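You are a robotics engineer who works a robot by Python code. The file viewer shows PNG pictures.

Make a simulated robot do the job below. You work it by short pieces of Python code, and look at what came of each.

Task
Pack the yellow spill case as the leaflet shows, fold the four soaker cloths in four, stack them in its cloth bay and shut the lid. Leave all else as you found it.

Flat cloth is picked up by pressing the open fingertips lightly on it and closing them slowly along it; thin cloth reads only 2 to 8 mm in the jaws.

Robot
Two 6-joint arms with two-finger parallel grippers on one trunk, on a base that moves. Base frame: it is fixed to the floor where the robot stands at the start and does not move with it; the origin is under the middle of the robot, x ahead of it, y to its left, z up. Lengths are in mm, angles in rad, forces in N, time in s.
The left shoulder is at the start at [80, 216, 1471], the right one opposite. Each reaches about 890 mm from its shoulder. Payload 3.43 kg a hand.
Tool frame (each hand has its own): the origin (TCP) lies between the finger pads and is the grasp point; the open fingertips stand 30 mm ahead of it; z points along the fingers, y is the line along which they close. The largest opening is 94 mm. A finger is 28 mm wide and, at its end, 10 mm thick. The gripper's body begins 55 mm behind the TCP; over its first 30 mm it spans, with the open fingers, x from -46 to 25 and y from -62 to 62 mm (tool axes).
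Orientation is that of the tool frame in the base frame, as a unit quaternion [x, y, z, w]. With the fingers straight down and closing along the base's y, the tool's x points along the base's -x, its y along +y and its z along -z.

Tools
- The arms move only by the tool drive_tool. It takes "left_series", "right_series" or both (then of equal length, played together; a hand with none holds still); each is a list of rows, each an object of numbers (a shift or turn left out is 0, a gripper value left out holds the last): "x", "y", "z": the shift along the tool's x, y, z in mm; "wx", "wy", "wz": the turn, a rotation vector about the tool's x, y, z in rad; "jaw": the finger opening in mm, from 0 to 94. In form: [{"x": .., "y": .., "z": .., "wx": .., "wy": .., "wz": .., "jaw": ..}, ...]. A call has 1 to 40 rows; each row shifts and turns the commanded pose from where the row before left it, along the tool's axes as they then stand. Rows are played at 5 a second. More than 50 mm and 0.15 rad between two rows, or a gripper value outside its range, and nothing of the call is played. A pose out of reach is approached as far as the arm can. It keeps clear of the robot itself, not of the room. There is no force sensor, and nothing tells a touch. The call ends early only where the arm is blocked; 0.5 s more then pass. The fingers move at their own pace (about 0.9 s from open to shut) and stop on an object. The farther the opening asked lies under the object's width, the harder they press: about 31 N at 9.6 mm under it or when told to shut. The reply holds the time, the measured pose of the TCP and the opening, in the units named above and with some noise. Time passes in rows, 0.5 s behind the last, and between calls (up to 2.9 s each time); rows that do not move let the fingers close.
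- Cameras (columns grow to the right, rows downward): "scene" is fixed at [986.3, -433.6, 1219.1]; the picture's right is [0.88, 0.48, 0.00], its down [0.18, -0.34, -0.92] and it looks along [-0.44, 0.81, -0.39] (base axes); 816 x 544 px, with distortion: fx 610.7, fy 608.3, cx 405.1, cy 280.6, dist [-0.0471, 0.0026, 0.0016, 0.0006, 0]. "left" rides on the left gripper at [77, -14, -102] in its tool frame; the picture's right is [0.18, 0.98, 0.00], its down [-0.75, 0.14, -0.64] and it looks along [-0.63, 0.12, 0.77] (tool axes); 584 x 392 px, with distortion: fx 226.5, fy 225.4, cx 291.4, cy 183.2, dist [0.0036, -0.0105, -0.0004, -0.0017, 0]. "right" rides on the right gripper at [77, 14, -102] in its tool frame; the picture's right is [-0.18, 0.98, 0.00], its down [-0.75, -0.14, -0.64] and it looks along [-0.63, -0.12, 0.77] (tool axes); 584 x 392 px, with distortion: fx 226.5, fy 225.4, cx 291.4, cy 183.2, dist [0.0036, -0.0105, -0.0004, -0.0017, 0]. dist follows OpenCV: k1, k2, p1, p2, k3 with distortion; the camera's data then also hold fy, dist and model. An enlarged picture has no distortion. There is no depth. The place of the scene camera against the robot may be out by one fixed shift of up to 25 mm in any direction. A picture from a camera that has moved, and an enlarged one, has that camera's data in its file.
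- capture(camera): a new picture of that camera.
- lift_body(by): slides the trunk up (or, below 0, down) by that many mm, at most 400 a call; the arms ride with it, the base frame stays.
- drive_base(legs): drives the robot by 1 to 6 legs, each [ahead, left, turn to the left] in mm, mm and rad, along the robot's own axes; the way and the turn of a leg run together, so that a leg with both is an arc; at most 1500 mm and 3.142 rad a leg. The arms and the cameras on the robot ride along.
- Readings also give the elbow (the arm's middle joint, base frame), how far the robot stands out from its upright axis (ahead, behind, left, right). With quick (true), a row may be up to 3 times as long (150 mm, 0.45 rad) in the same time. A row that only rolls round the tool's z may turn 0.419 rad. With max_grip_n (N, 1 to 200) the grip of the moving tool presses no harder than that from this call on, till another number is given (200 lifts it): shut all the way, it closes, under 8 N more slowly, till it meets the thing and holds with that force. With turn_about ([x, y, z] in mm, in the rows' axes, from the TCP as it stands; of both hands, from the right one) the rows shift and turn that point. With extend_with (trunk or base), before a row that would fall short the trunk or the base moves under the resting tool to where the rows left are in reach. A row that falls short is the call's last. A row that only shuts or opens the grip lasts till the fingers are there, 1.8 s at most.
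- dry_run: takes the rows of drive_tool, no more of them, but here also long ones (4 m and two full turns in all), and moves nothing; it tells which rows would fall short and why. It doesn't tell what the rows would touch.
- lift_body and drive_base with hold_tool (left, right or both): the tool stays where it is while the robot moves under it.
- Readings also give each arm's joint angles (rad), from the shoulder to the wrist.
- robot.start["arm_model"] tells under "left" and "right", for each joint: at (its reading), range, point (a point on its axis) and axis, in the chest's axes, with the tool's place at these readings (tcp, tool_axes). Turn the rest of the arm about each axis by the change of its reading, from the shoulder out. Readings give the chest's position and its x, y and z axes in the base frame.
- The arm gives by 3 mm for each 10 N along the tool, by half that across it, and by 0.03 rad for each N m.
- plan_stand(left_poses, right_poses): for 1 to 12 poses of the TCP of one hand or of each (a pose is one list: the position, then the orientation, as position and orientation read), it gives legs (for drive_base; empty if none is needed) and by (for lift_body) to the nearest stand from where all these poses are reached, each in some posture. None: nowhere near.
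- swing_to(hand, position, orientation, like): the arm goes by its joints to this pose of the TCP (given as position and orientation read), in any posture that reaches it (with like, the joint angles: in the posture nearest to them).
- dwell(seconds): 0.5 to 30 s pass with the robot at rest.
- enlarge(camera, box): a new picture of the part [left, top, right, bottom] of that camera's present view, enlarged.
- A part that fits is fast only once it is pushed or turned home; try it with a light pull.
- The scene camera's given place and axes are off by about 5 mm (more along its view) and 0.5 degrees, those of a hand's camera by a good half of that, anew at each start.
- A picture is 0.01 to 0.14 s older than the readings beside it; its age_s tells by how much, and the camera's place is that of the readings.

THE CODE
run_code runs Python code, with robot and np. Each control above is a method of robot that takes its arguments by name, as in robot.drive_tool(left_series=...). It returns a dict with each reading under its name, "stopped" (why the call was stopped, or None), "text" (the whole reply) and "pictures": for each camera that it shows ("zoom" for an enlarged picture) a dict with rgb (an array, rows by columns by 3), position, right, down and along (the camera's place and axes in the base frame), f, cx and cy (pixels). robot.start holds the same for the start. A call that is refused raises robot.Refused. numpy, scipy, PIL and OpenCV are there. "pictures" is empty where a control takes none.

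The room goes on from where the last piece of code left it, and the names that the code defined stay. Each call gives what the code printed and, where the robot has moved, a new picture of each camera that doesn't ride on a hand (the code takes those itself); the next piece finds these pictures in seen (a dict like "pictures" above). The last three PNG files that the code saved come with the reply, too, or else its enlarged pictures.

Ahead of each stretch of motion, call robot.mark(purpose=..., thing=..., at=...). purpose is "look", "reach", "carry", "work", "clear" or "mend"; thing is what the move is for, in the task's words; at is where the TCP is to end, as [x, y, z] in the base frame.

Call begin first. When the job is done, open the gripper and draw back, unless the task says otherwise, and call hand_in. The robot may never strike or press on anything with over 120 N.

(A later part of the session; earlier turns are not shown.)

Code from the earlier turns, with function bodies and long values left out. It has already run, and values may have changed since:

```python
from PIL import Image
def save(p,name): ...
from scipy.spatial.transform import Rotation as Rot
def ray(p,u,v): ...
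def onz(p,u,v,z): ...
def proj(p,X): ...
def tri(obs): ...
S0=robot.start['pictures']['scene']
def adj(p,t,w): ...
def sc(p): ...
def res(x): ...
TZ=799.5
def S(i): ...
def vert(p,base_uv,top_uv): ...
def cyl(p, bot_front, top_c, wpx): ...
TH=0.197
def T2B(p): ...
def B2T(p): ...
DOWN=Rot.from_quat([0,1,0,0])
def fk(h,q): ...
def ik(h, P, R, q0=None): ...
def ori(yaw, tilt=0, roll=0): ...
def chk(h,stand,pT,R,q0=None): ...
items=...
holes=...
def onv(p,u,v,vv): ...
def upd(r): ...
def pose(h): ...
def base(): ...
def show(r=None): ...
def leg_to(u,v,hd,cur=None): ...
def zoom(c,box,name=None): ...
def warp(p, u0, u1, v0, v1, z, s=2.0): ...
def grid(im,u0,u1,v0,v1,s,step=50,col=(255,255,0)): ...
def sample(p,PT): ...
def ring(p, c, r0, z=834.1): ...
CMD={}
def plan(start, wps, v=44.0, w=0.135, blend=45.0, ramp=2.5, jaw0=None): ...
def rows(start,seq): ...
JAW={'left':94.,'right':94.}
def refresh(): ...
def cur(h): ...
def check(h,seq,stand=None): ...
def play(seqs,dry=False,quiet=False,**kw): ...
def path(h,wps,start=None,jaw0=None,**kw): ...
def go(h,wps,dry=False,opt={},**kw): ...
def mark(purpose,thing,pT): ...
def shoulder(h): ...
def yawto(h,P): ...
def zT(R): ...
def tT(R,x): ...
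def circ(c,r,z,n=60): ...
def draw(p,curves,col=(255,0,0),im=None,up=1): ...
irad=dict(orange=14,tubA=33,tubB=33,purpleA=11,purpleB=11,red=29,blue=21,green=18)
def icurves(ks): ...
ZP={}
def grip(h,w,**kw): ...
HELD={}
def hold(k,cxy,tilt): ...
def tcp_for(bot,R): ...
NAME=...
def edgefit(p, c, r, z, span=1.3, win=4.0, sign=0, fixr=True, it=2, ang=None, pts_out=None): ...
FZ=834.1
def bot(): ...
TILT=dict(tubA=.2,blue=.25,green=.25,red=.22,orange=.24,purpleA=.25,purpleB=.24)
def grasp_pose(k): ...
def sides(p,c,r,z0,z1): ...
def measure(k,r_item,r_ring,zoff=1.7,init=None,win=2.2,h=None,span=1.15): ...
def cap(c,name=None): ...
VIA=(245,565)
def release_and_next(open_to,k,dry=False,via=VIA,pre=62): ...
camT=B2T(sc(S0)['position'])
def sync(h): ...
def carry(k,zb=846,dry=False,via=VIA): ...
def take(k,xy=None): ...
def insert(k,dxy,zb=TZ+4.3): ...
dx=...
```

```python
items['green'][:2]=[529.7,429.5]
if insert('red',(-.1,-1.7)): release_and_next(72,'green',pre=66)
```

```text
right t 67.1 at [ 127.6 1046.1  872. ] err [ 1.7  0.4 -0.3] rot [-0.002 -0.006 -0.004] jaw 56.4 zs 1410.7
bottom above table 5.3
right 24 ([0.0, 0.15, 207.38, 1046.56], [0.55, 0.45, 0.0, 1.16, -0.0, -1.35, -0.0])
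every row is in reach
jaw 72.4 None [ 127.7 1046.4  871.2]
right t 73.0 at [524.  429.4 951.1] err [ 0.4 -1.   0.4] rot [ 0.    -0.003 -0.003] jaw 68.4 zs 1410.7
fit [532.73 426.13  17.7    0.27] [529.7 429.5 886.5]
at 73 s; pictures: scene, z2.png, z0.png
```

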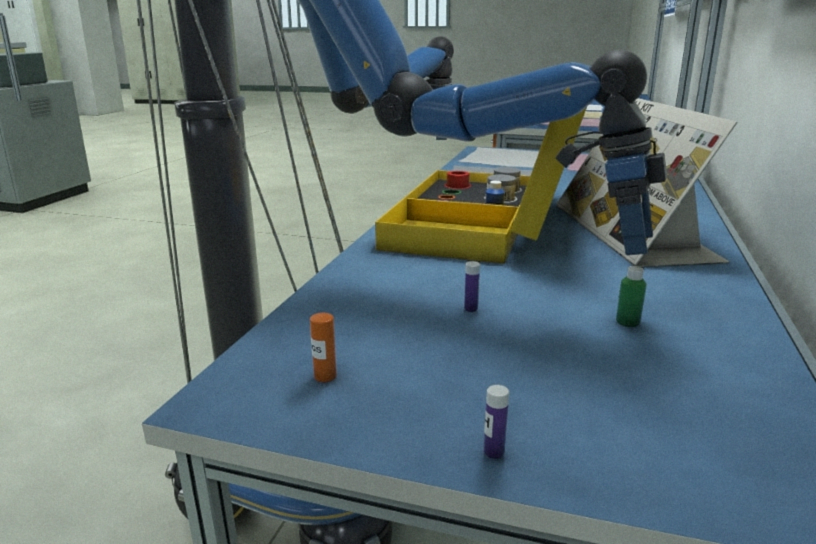

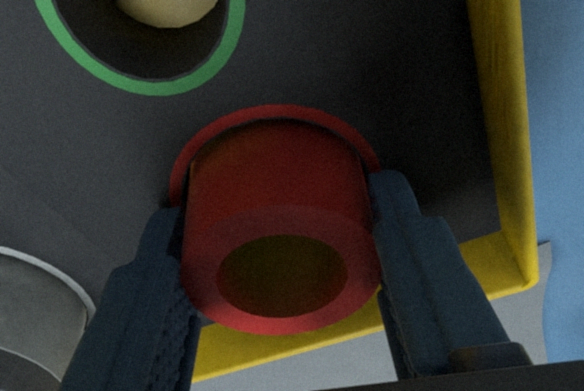

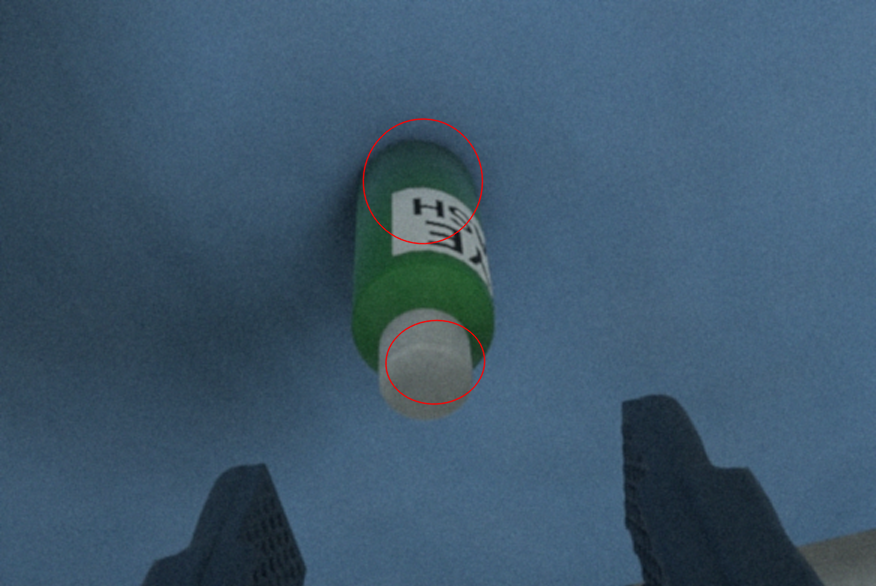

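```python
take('green',(530.6,426.5))
if carry('green'): dx=measure('green',17.7,23.7,zoff=1.2,h=65,init=3.3)
```

```text
right t 74.2 at [526.6 427.8 874.7] err [-0.3  0.7 -0.3] rot [-0.001  0.001  0.002] jaw 56.4 zs 1410.7
jaw 34.8 None [526.8 428.  874.6]
right 23 ([0.0, 0.14, 201.88, 1046.57], [-0.86, 0.23, 0.0, 1.62, -0.0, -1.6, 0.0])
every row is in reach
right t 80.3 at [122.9 977.9 920.2] err [-1.7  0.3 -0.9] rot [-0.001 -0.002  0.005] jaw 34.4 zs 1410.7
bottom [125.1 981.5 845.1] item [123.99 985.07  17.7    0.17] ring [127.78 983.78  23.7    0.05] shift [ 3.79 -1.29]
at 80 s; pictures: scene, z0.png, z1.png
```

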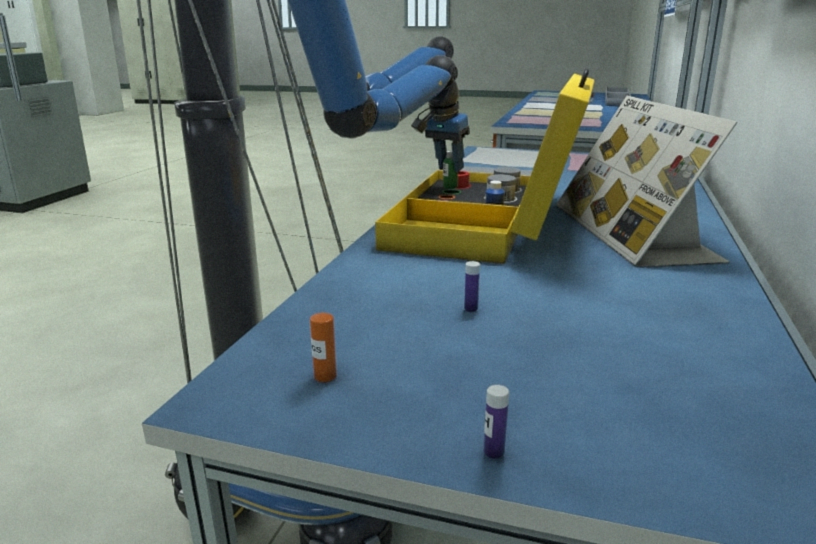

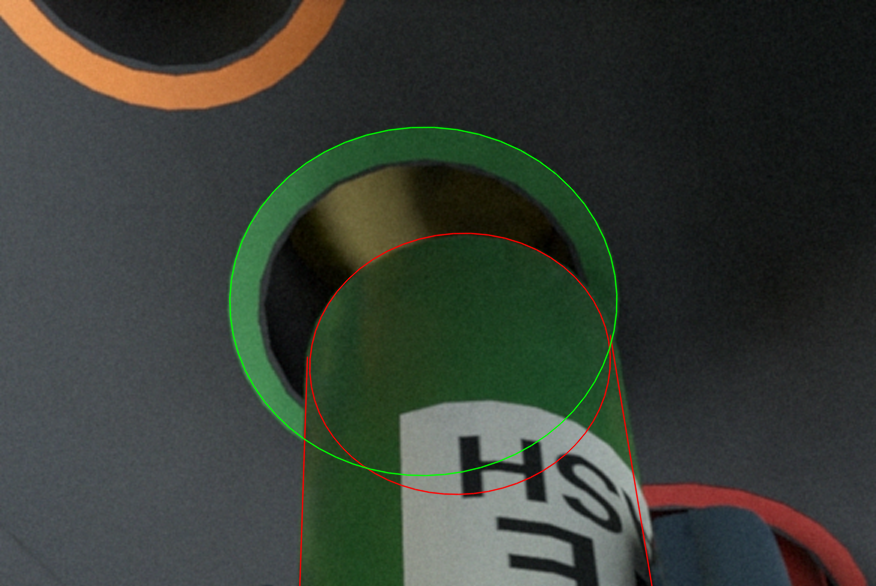

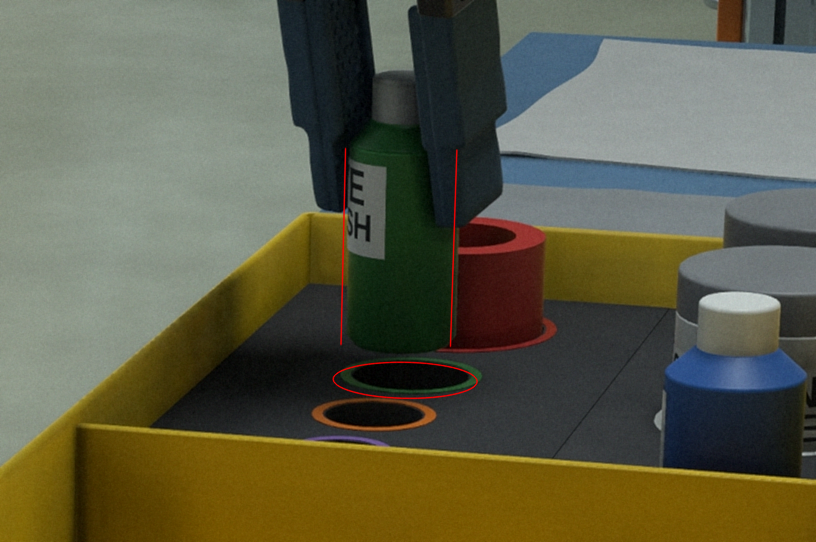

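```python
def insert(k,dxy,zb=TZ+4.3):
    p,R=cur('right');B=bot();d=np.r_[dxy[0],dxy[1],0]
    e=p+d+[0,0,zb-B[2]];mark('carry',NAME[k],e)
    seq=[(p+d*f+[0,0,z-B[2]],R,JAW['right']) for f,z in((.7,B[2]-2),(1,FZ+5),(1,FZ-1),(1,FZ-10),(1,FZ-19),(1,zb+3.5),(1,zb))]
    play({'right':seq})
    ZP[k+'_i']=zoom('right',[180,40,420,230]);print('bottom above table',round(bot()[2]-TZ,1))
    save(ZP[k+'_i'],'z2.png')
    return bot()[2]-TZ<6.5
items['orange'][:2]=[158.5,151.5]
if insert('green',(3.6,-1.2)): release_and_next(52,'orange',pre=56,via=(275,560))
```

```text
right t 81.9 at [127.4 977.2 879.7] err [-0.7  0.8 -0.1] rot [-0.002 -0.003  0.002] jaw 34.4 zs 1410.7
bottom above table 5.1
right 25 ([0.0, 0.16, 170.72, 1046.63], [1.5, 0.01, 0.0, 1.79, -0.0, -1.55, 0.0])
right hand would fall short: row 16, 17, 18, 19 (row 16: the arm would meet the robot's body; short by 37.0 mm and 0.105 rad; another posture of the arm reaches the last pose; with extend_with the robot looks for a place from which the rows are in reach)
at 82 s; pictures: scene, z2.png
```

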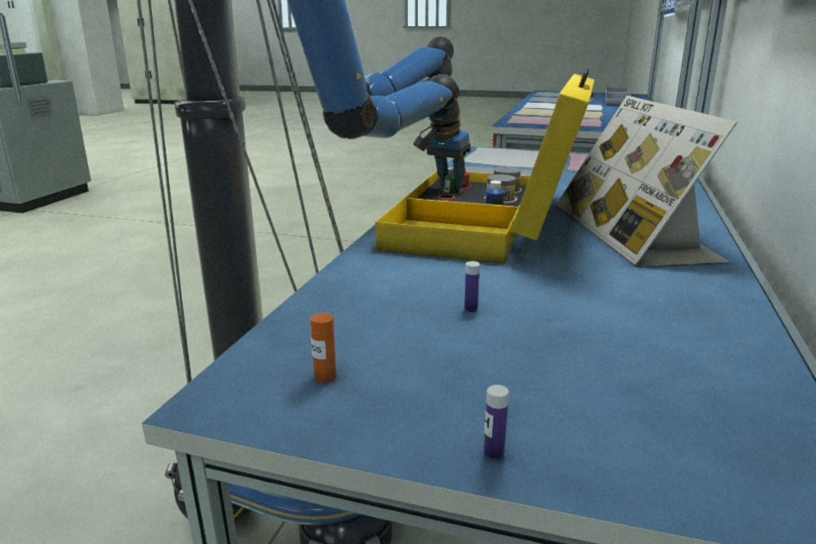

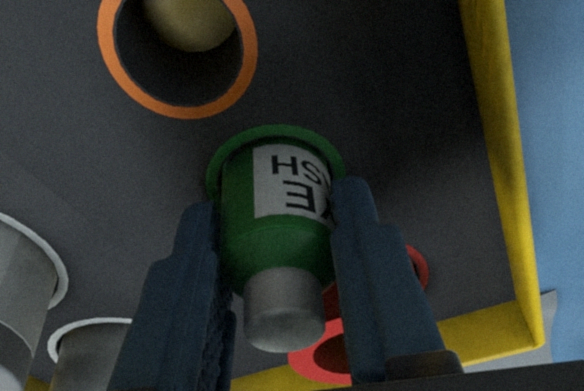

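```python
def release_and_next(open_to,k,dry=False,vias=[VIA],pre=62):
    p,R=cur('right');G,Rg=grasp_pose(k);P=G+[0,0,pre]-10*zT(Rg);w=min(94,2*irad[k]+32)
    wps=[([p[0],p[1],962],R,open_to)]
    for via in vias: wps+=[([via[0],via[1],960],ori(yawto('right',via),.2),w)]
    if P[2]<935: wps+=[([P[0],P[1],958],Rg,w)]
    wps+=[(P,Rg,w)]
    d=go('right',wps+[(G,Rg,w)],dry=True,blend=60,jaw0=open_to);print(d['text'])
    if dry or not d['text'].startswith('every'): return
    mark('clear',NAME[HELD['k']],p+[0,0,70]);grip('right',open_to)
    mark('reach',NAME[k],P)
    go('right',wps,blend=60)
    pz=ZP[k+'_pre']=zoom('right',[170,0,410,180])
    Image.fromarray(draw(pz,icurves([k]),up=1.5)).save('z0.png')
    print('fit',edgefit(pz,items[k],irad[k]-.3,TZ+1.5,win=7),items[k].round(1))
def carry(k,zb=846,dry=False,vias=[VIA]):
    t=HELD['tilt'];p,R=cur('right');H=holes[k];Rh=ori(yawto('right',H),t)
    wps=[(p+[0,0,100],R)]
    for via in vias:
        Rm=ori(yawto('right',via),t);wps+=[(tcp_for([via[0],via[1],900],Rm),Rm)]
    b=tcp_for([H[0],H[1],900],Rh);c=tcp_for([H[0],H[1],zb],Rh)
    wps+=[(b,Rh),(c,Rh)]
    d=go('right',wps,dry=True,blend=45);print(d['text'])
    if dry or not d['text'].startswith('every'): return False
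    mark('carry',NAME[k],c);go('right',wps,blend=45);return True
release_and_next(52,'orange',pre=56,vias=[(262,600),(280,350)])
```

```text
right 26 ([0.0, 0.16, 200.5, 1046.56], [1.5, 0.01, 0.0, 1.79, -0.0, -1.55, 0.0])
every row is in reach
jaw 51.6 None [127.6 977.3 879.4]
right t 87.8 at [154.9 157.  948.5] err [-0.9  0.2 -0.8] rot [-0.003 -0.001 -0.001] jaw 59.6 zs 1410.7
fit [161.21 150.91  13.7    0.15] [158.5 151.5 884. ]
at 88 s; pictures: scene, z0.png
```

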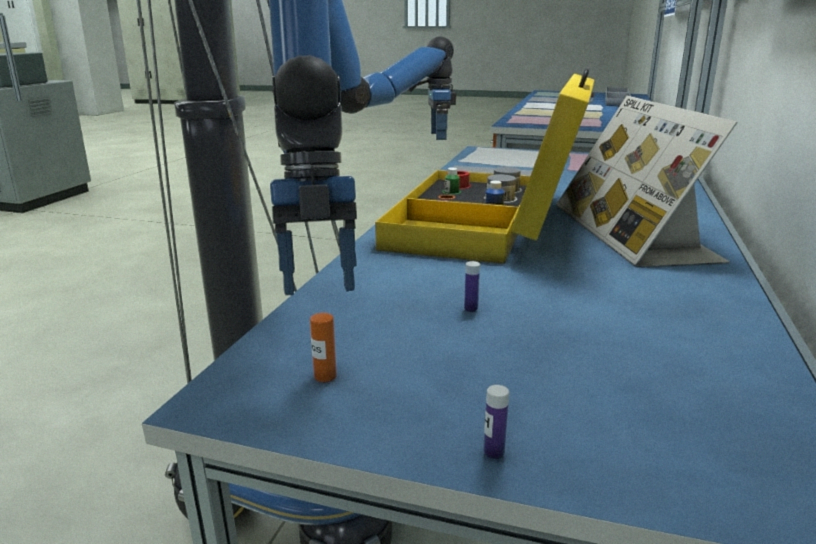

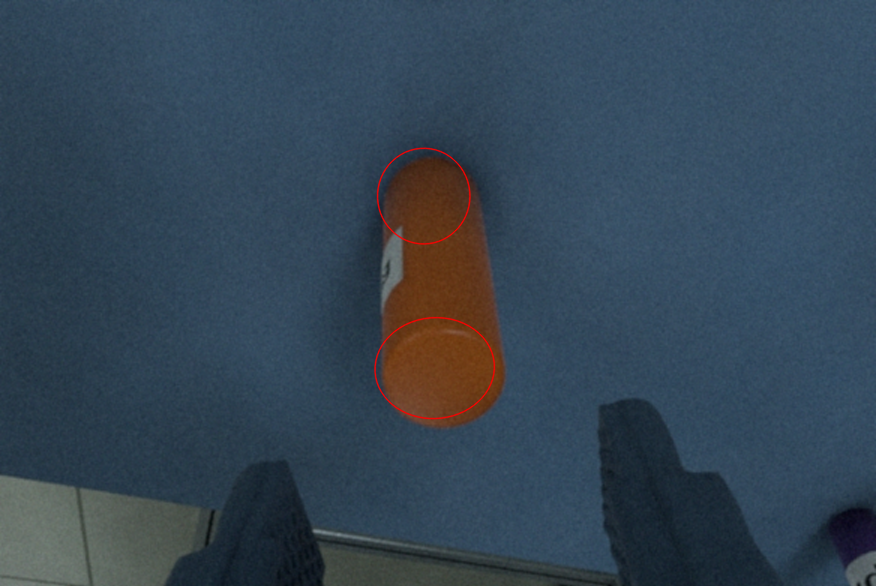

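```python
take('orange',(159.8,152.7))
if carry('orange',vias=[(290,350),(262,600)]): dx=measure('orange',13.7,20.1,zoff=1.2,init=3.3)
```

```text
right t 89.4 at [159.1 156.5 883.1] err [ 0.9  0.6 -0.5] rot [-0.     0.002 -0.003] jaw 47.6 zs 1410.7
jaw 28.0 None [159.2 156.4 883. ]
right 25 ([0.0, 0.12, 201.78, 1046.56], [-0.82, 0.11, 0.0, 1.81, -0.0, -1.68, 0.0])
every row is in reach
right t 95.5 at [123.7 926.1 931.3] err [-0.7  0.2  1.8] rot [ 0.005 -0.004 -0.001] jaw 28.0 zs 1410.7
bottom [126.2 929.6 847.8] item [125.09 933.09  13.7    0.24] ring [127.82 931.6   20.1    0.12] shift [ 2.73 -1.49]
at 95 s; pictures: scene, z0.png, z1.png
```

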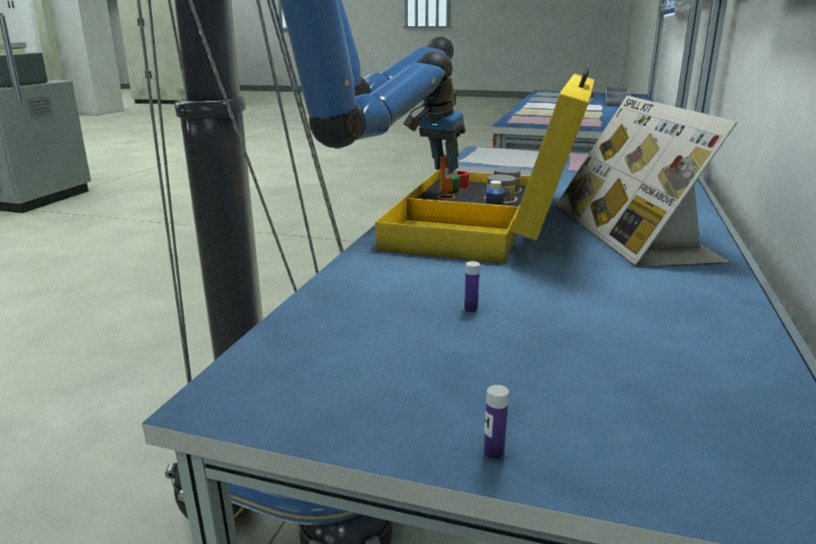

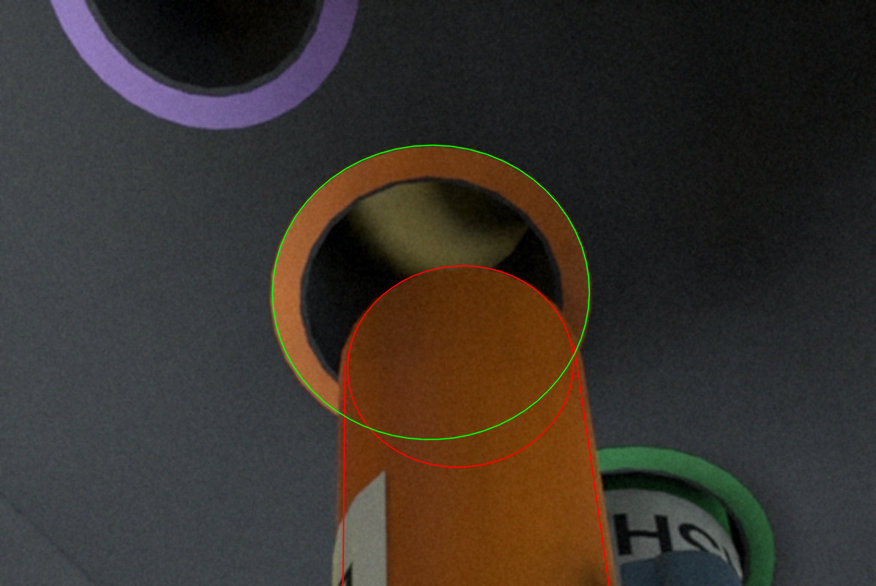

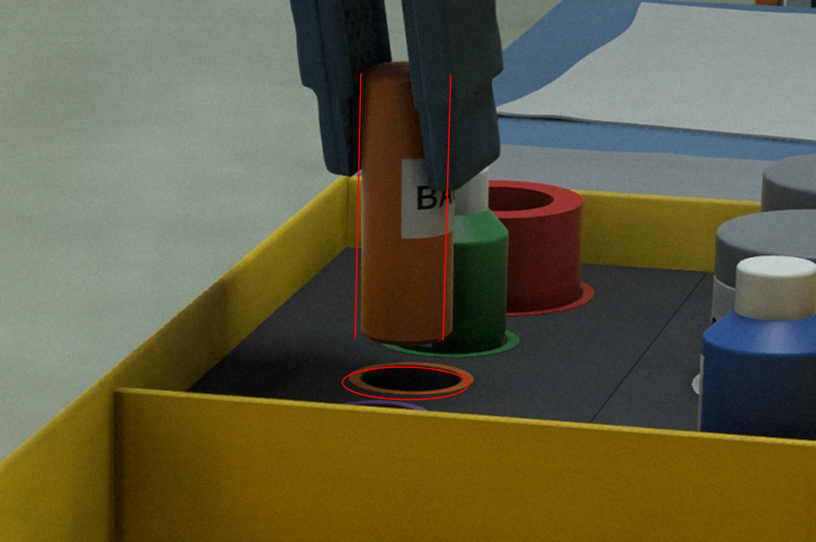

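```python
items['purpleB'][:2]=[294.3,404]
if insert('orange',(2.1,-1.6)): release_and_next(46,'purpleB',pre=62,vias=[(255,600)])
```

```text
right t 97.1 at [126.  925.1 888.1] err [-0.4  0.8  2.6] rot [ 0.005 -0.004 -0.001] jaw 28.0 zs 1410.7
bottom above table 5.1
right 18 ([0.0, 0.17, 198.49, 1046.56], [0.73, -0.19, 0.0, 1.96, -0.0, -1.53, -0.0])
every row is in reach
jaw 46.0 None [126.1 925.3 887.7]
right t 101.6 at [288.6 406.1 949.2] err [-0.1  0.1  1.2] rot [0.006 0.004 0.002] jaw 54.0 zs 1410.7
fit [297.06 401.49  10.7    0.32] [294.3 404.  876.7]
at 102 s; pictures: scene, z2.png, z0.png
```

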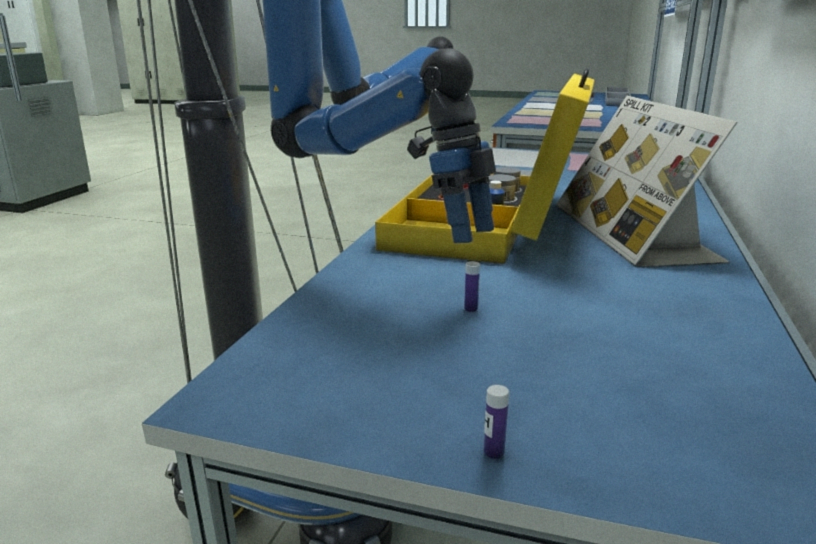

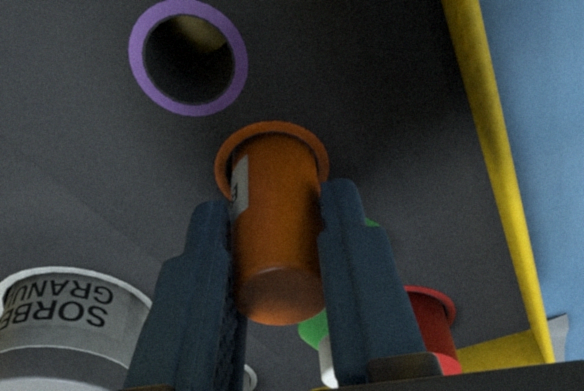

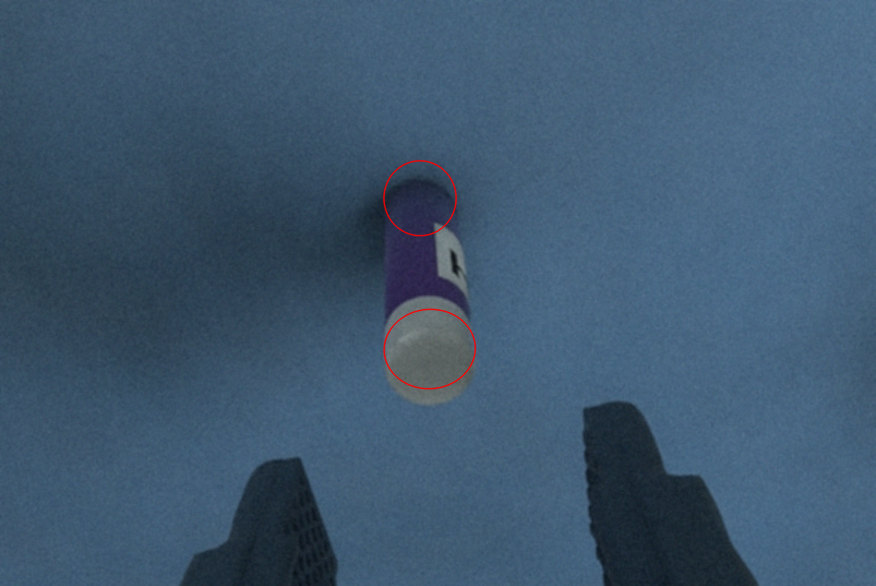

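```python
holes['purpleB'][:2]=[127.8,883.6];holes['purpleA'][:2]=[127.8,842.2]
take('purpleB',(295.3,402.6))
if carry('purpleB',zb=844,vias=[(262,610)]): dx=measure('purpleB',10.8,16.6,zoff=1.2,init=3.3)
```

```text
right t 103.7 at [293.2 404.2 875.9] err [ 1.3  0.4 -0.4] rot [-0.    -0.003  0.002] jaw 42.0 zs 1410.7
jaw 20.8 None [293.  404.1 876.1]
right 18 ([0.0, 0.14, 203.86, 1046.64], [-0.78, -0.0, 0.0, 1.91, -0.0, -1.67, 0.0])
every row is in reach
right t 108.5 at [127.2 882.  918.2] err [ 1.1  0.3 -2.4] rot [-0.    -0.003  0.002] jaw 20.8 zs 1410.7
bottom [129.1 883.9 841.6] item [128.99 889.26  10.8    0.15] ring [127.85 886.96  16.6    0.04] shift [-1.14 -2.3 ]
at 109 s; pictures: scene, z0.png, z1.png
```

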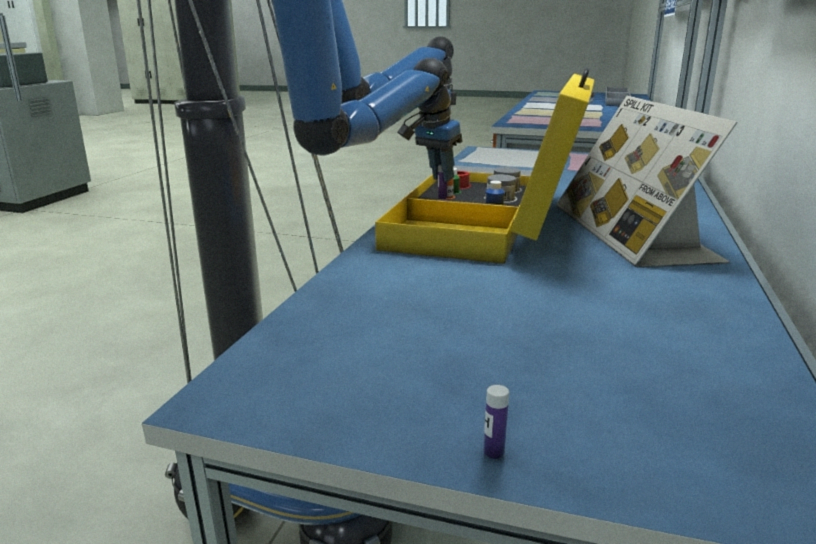

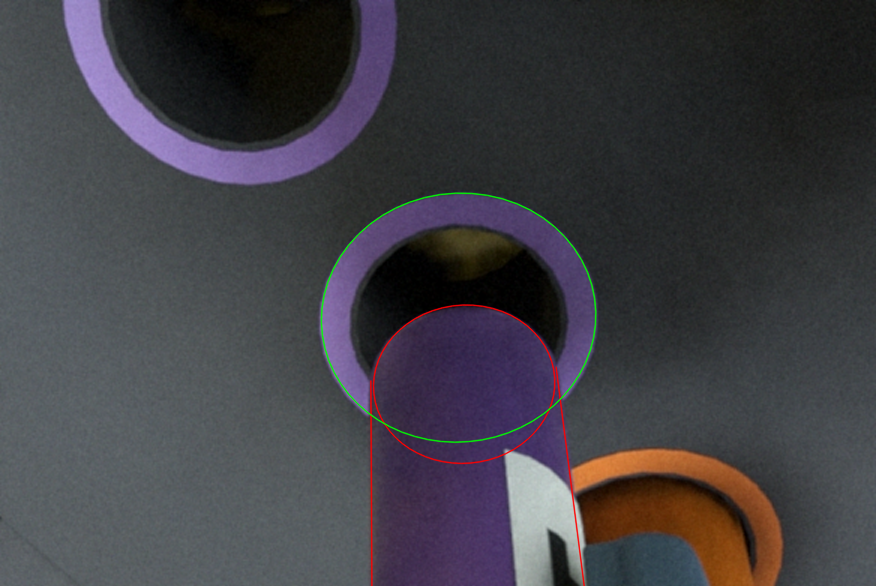

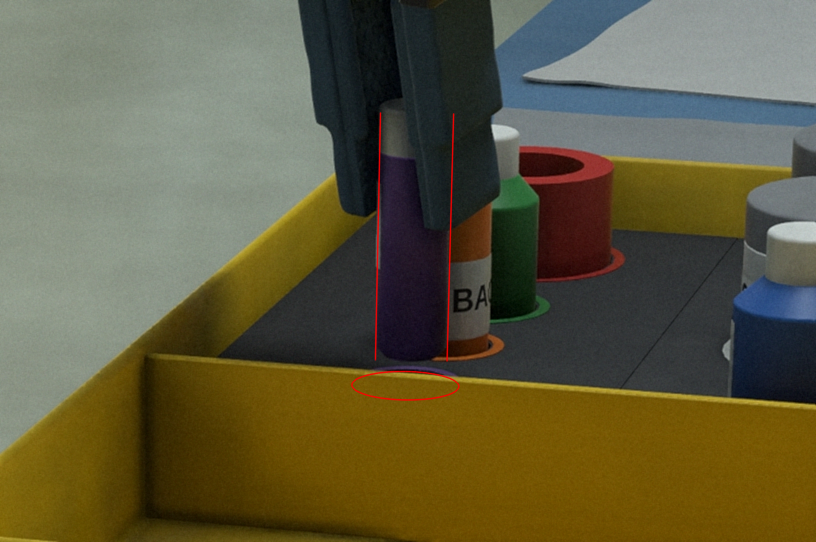

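```python
items['purpleA'][:2]=[387.3,64]
if insert('purpleB',(-1.3,-2.1)): release_and_next(40,'purpleA',pre=62,vias=[(262,600)])
```

```text
right t 110.2 at [126.5 879.7 880.8] err [ 1.8  0.2 -2. ] rot [-0.    -0.003  0.002] jaw 20.8 zs 1410.7
bottom above table 4.7
right 25 ([0.0, 0.16, 207.99, 1046.58], [1.23, 0.64, 0.0, 0.83, -0.0, -1.22, 0.0])
every row is in reach
jaw 40.0 None [125.7 879.5 880.6]
right t 116.2 at [383.4  69.1 948.6] err [0.3 0.5 0.7] rot [-0.003 -0.004  0.003] jaw 54.0 zs 1410.7
fit [391.11  63.37  10.7    0.23] [387.3  64.  876.7]
at 116 s; pictures: scene, z2.png, z0.png
```

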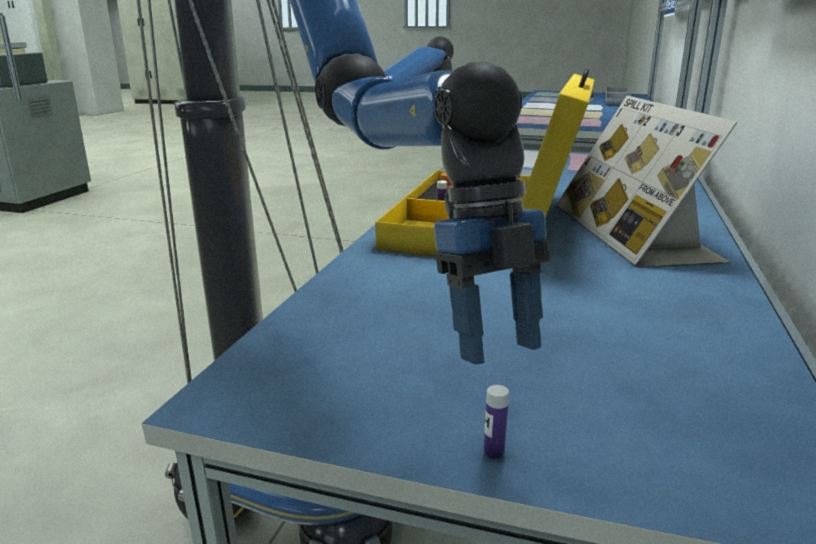

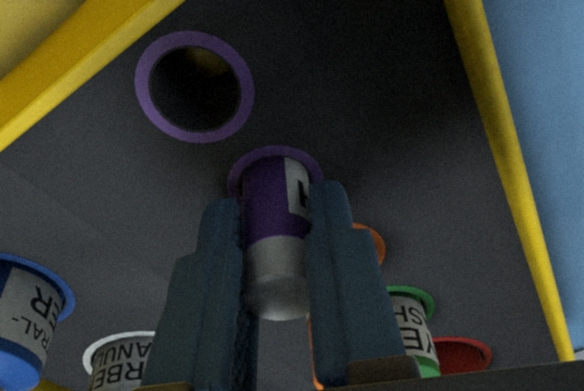

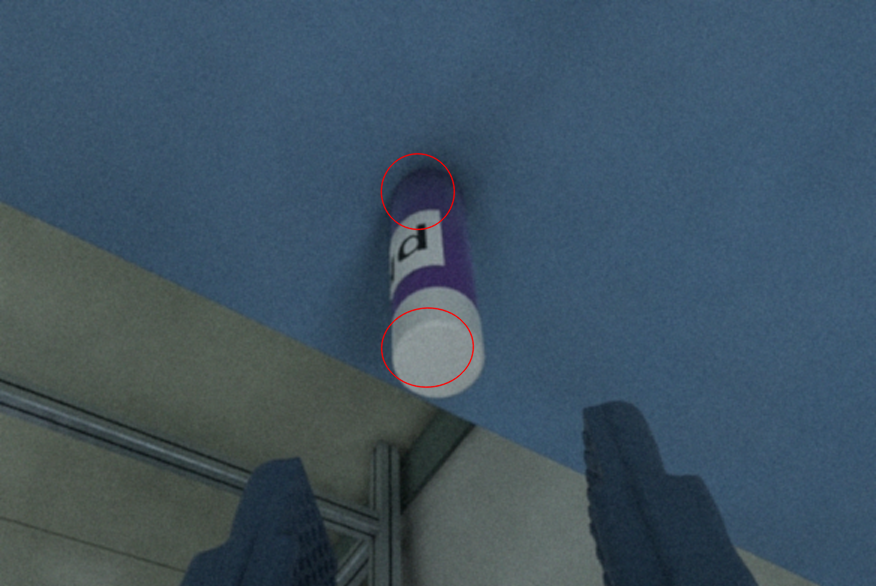

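```python
take('purpleA',(389.3,64.7))
holes['purpleA'][:2]=[127.5,841.8]
if carry('purpleA',zb=846,vias=[(268,610)]): dx=measure('purpleA',10.8,16.6,zoff=1.2,init=4)
```

```text
right t 118.1 at [387.4  67.4 875.6] err [ 0.6 -0.  -0.6] rot [ 0.001 -0.001 -0.   ] jaw 46.0 zs 1410.7
jaw 20.8 None [387.6  67.3 876.3]
right 25 ([0.0, 0.15, 209.74, 1046.56], [-0.73, -0.11, 0.0, 2.04, 0.0, -1.67, 0.0])
every row is in reach
right t 124.0 at [127.9 839.2 922.9] err [2.2 0.1 0.1] rot [ 0.003  0.    -0.004] jaw 20.8 zs 1410.7
bottom [129.7 842.1 846.1] item [129.41 845.79  10.8    0.08] ring [128.05 842.7   16.6    1.23] shift [-1.36 -3.09]
at 124 s; pictures: scene, z0.png, z1.png
```

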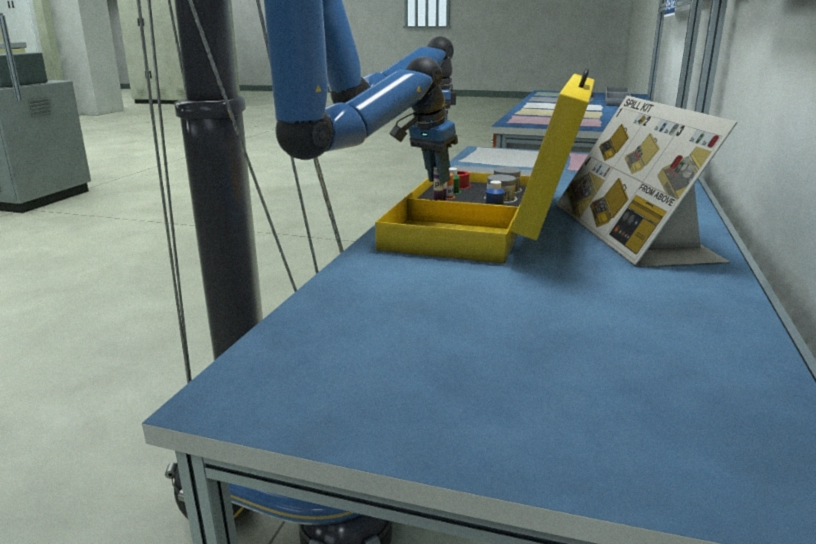

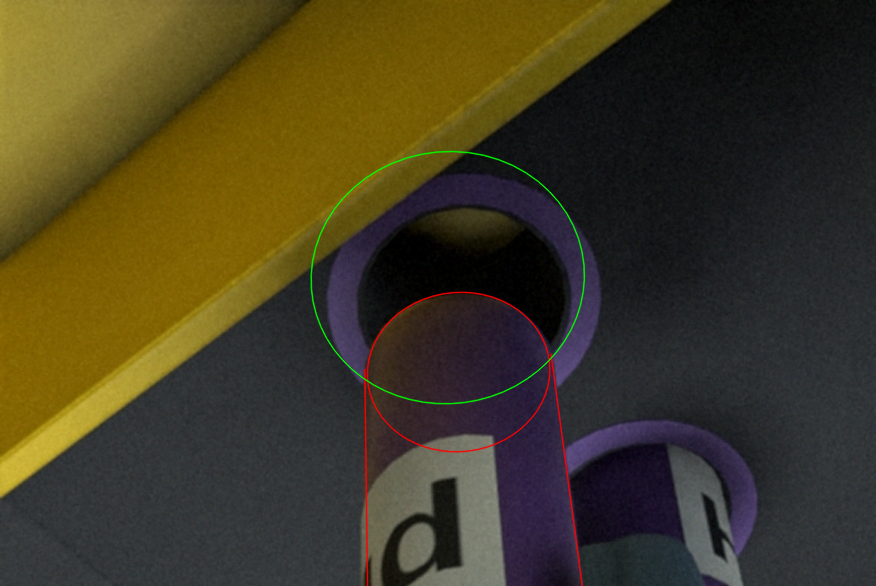

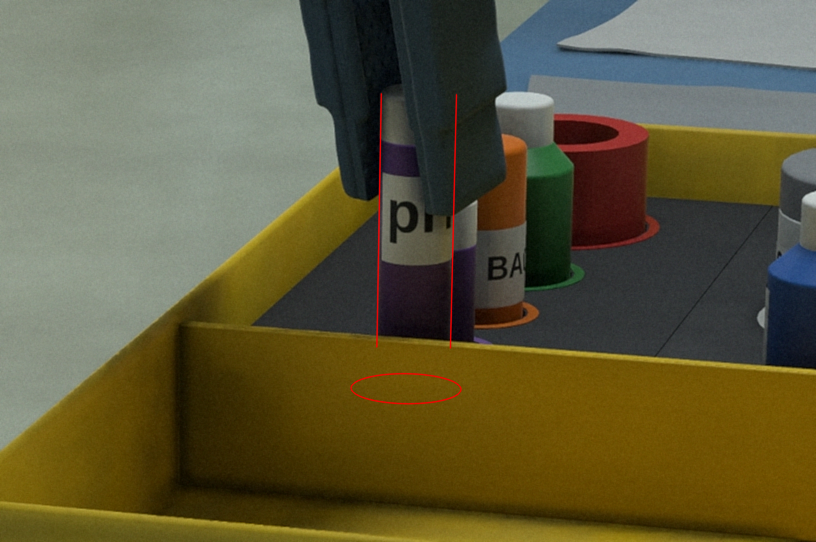

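```python
b=edgefit(ZP['purpleA_h'],[127.85,845.7],16.6,FZ,sign=-1,span=1.7,win=1.2);print(b)
if b[3]<.3 and abs(b[1]-845.7)<1:
    insert('purpleA',(b[0]-129.41-.1,b[1]-845.79))
    save(zoom('scene',[410,150,540,235]),'z1.png')
```

```text
[127.93 846.06  16.6    0.12]
right t 125.7 at [126.2 839.9 881.3] err [2.1 0.5 0.8] rot [ 0.003  0.    -0.004] jaw 20.8 zs 1410.7
bottom above table 5.0
at 126 s; pictures: scene, z2.png, z1.png
```

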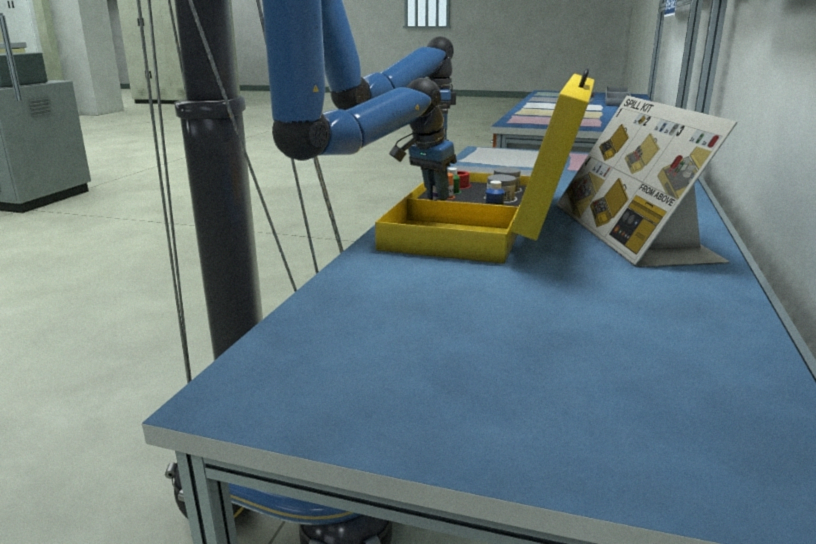

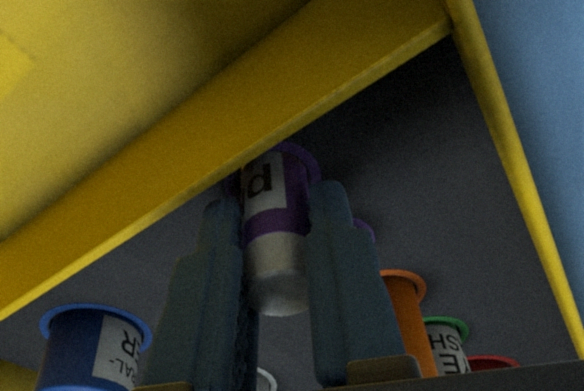

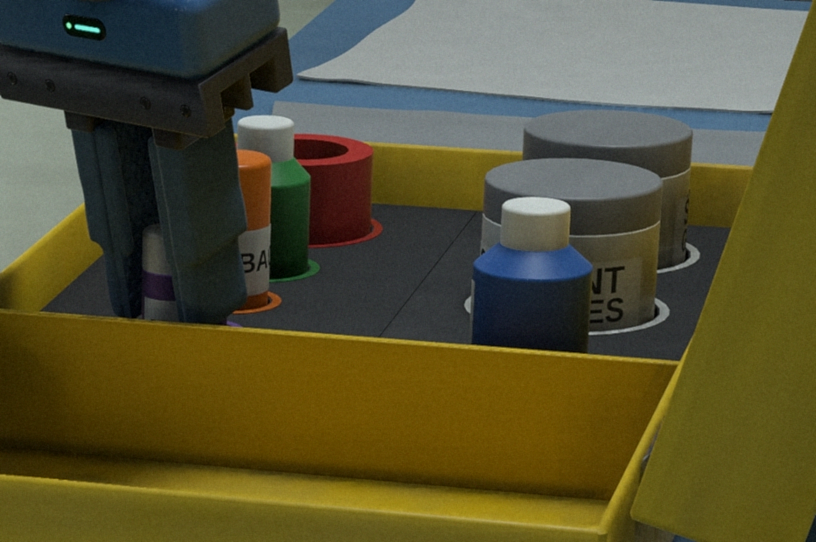

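```python
p,R=cur('right');mark('clear','purple pH tube',p+[0,0,85]);grip('right',33)
r=upd(robot.lift_body(by=85));CMD.clear();show(r)
save(zoom('scene',[410,150,540,235]),'z0.png')
ZP['packed']=cap('right','z1.png')
mark('reach','grey soaker cloth',[156,1350,966])
lg=leg_to(-190,1330,0);print(lg)
r=upd(robot.drive_base(legs=[lg]));show(r)
L3=cap('left');R3=cap('right')
Image.fromarray(np.hstack([L3['rgb'],R3['rgb']])).save('z2.png')
```

```text
jaw 32.8 None [126.2 839.9 880.9]
t 128.1 stopped None
left [  22.4 1261.5 1034.3] z [ 0.  0. -1.] y [-0.387  0.922  0.   ] jaw 94.0 q [0.616, 0.188, 0.0, 1.794, 0.0, -1.983, -0.616]
right [125.8 840.2 965.1] z [ 0.109  0.225 -0.968] y [-0.902  0.431 -0.001] jaw 32.8 q [-0.733, -0.133, 0.0, 1.922, 0.0, -1.536, 0.005]
base [-184.208  683.882    0.398 1495.2  ]
[122.98502487723965, 638.703554664166, -0.39838049647084345]
t 132.5 stopped None
left [ 225.2 1781.6 1034.3] z [-0.    -0.002 -1.   ] y [-0.001  1.    -0.002] jaw 94.0 q [0.616, 0.19, 0.0, 1.794, 0.0, -1.984, -0.616]
right [ 157.6 1351.8  965.8] z [ 0.185  0.166 -0.969] y [-0.666  0.746  0.   ] jaw 32.8 q [-0.731, -0.133, 0.0, 1.923, 0.0, -1.539, 0.002]
base [-188.993 1328.691    0.001 1495.3  ]
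at 133 s; pictures: scene, z0.png, z1.png, z2.png
```

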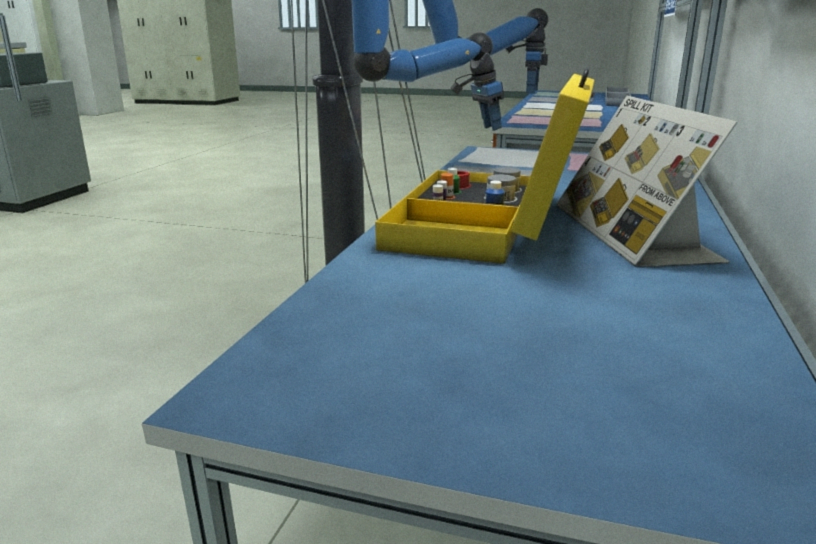

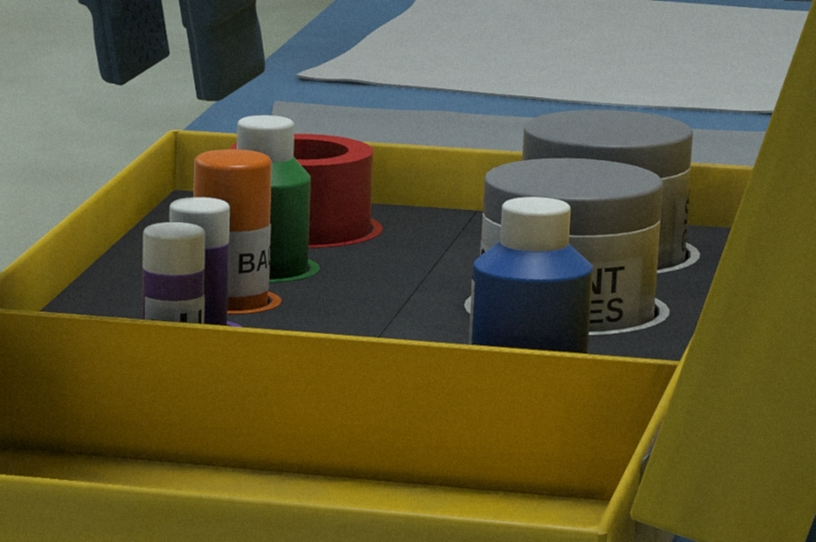

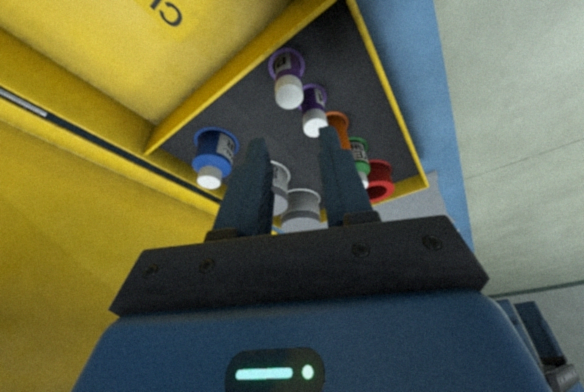

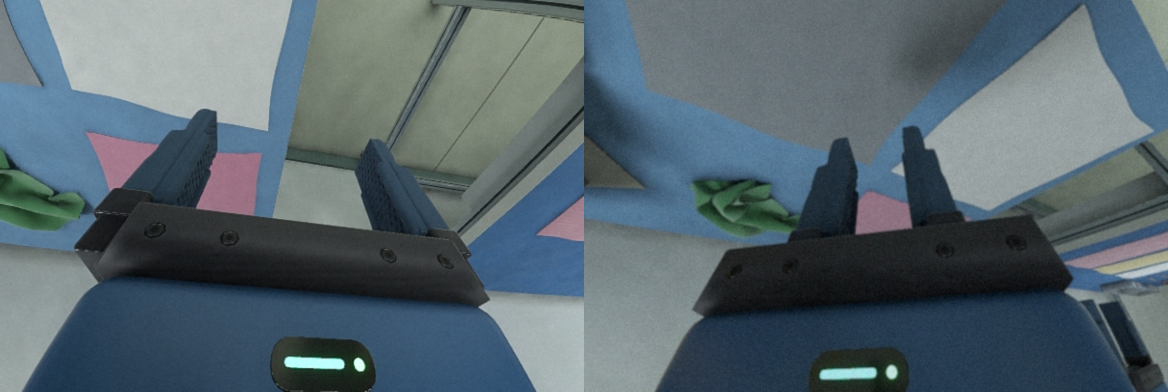

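```python
TZ=800.5
ZP['gR']=zoom('right',[90,140,240,250],'z0.png')
ZP['gL']=zoom('left',[0,130,150,250],'z1.png')
box=(0,780,1080,1850)
Image.fromarray(np.hstack([grid(warp(p,*box,TZ+2,1.),*box,1.) for p in (L3,R3)])).save('z2.png')
```

```text
at 133 s; pictures: z0.png, z1.png, z2.png
```

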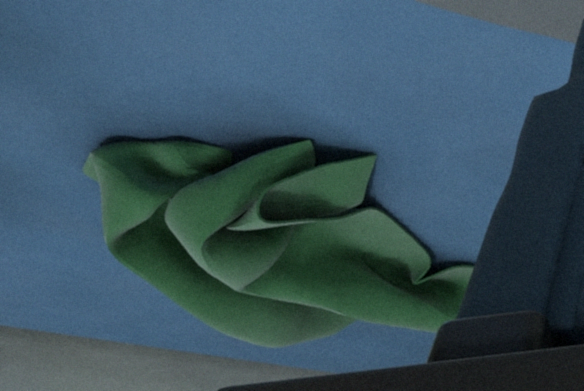

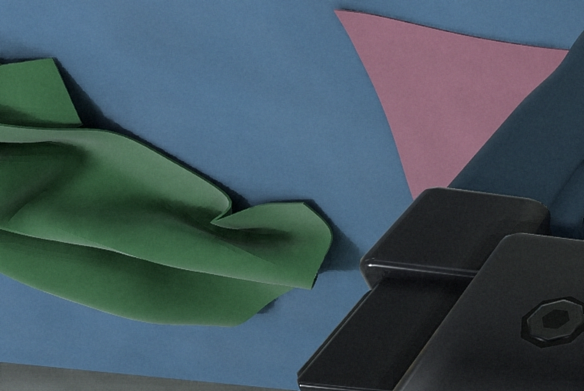

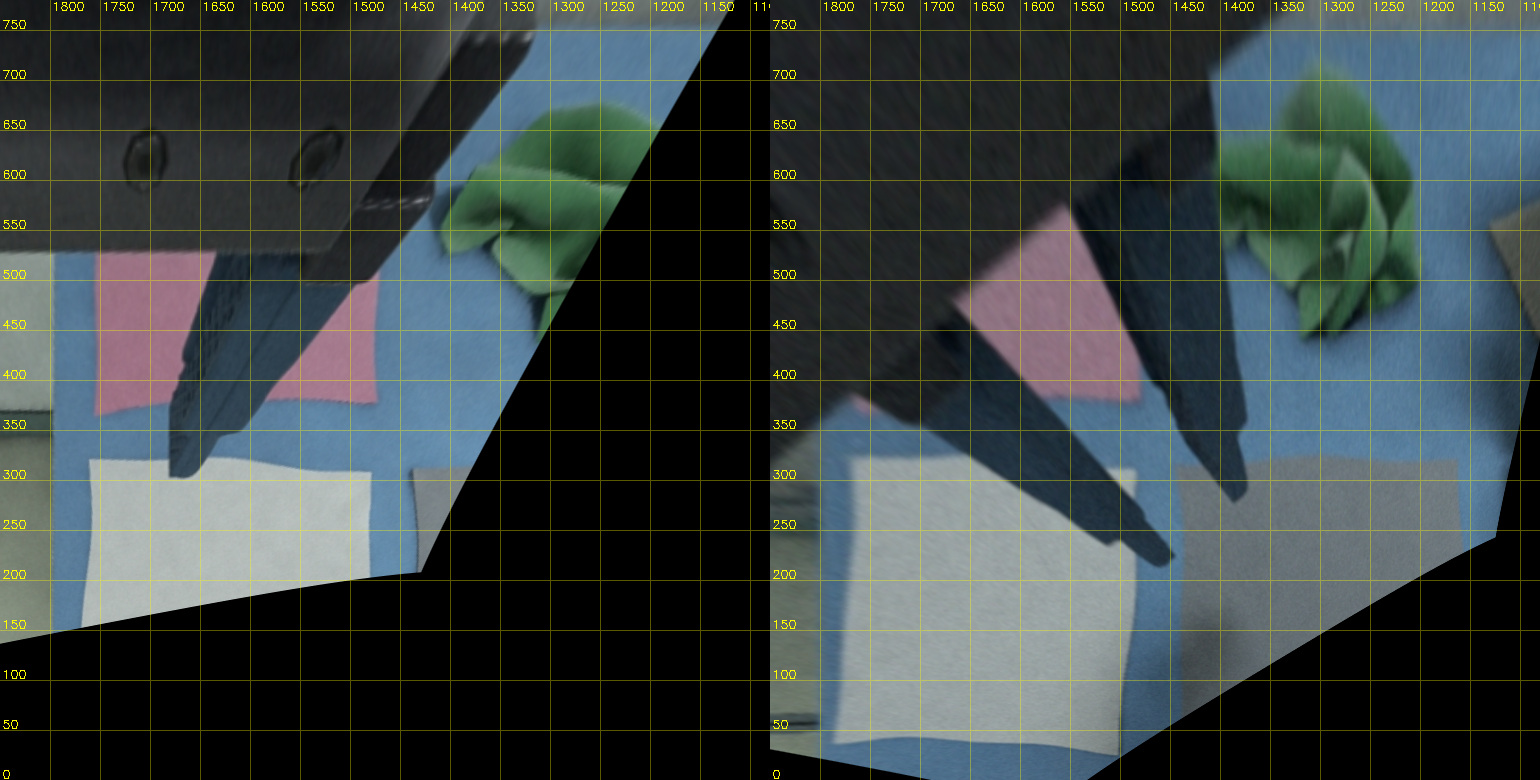

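```python
def oriU(h,tilt=0,yaw=0):
    # fingers close along u, camera on the outer side; tilt>0: fingers point away from the robot
    return Rot.from_rotvec([0,0,TH+yaw])*Rot.from_rotvec([0,-tilt,0])*Rot.from_rotvec([0,0,-np.pi/2 if h=='left' else np.pi/2])*DOWN
def resamp(seq,n):
    if len(seq)==n: return seq
    return seq
def go2(W,dry=False,opt={},n=None,**kw):
    # both hands in step
    S_={h:path(h,w,**kw) for h,w in W.items()};N=max(len(s) for s in S_.values())
    for h in S_:
        f=1.
        while len(S_[h])<N and f>.02:
            f*=.97;k2=dict(kw);k2['v']=kw.get('v',44.)*f;k2['w']=kw.get('w',.135)*f;s=path(h,W[h],**k2)
            if len(s)>N: break
            S_[h]=s
    return play(S_,dry=dry,**opt)
def safe2(W,**kw):
    d=go2(W,dry=True,**kw);ok=d['text'].startswith('every')
    if not ok: print(d['text']);raise RuntimeError('not in reach')
    return go2(W,**kw)
def views(box,z=None,s=1.5,name='z2.png',raw='z1.png',step=50):
    ps=[cap('left'),cap('right')]
    if raw: Image.fromarray(np.hstack([p['rgb'] for p in ps])).save(raw)
    Image.fromarray(np.hstack([grid(warp(p,*box,TZ+2 if z is None else z,s),*box,s,step) for p in ps])).save(name)
    return ps
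mark('reach','grey soaker cloth',[178,1199,900])
safe2({'left':[([178,1399,930],oriU('left'),42)],'right':[([178,1199,930],oriU('right'),42)]})
V=views((0,400,1100,1500))
```

```text
left 15 ([0.0, 0.03, 226.15, 1131.25], [-0.47, -0.1, 0.0, 1.79, 0.0, -1.7, -1.1])
right 15 ([0.0, 0.31, 229.56, 1131.34], [-0.29, -0.16, 0.0, 1.85, 0.0, -1.7, -1.28])
left t 136.1 at [ 177.6 1397.8  929.4] err [-0.4 -1.2 -0.6] rot [ 0.001 -0.002  0.003] jaw 42.0 zs 1495.3
right t 136.1 at [ 177.3 1198.2  929.6] err [-0.7 -0.8 -0.4] rot [ 0.003 -0.003 -0.004] jaw 42.0 zs 1495.3
at 136 s; pictures: scene, z1.png, z2.png
```

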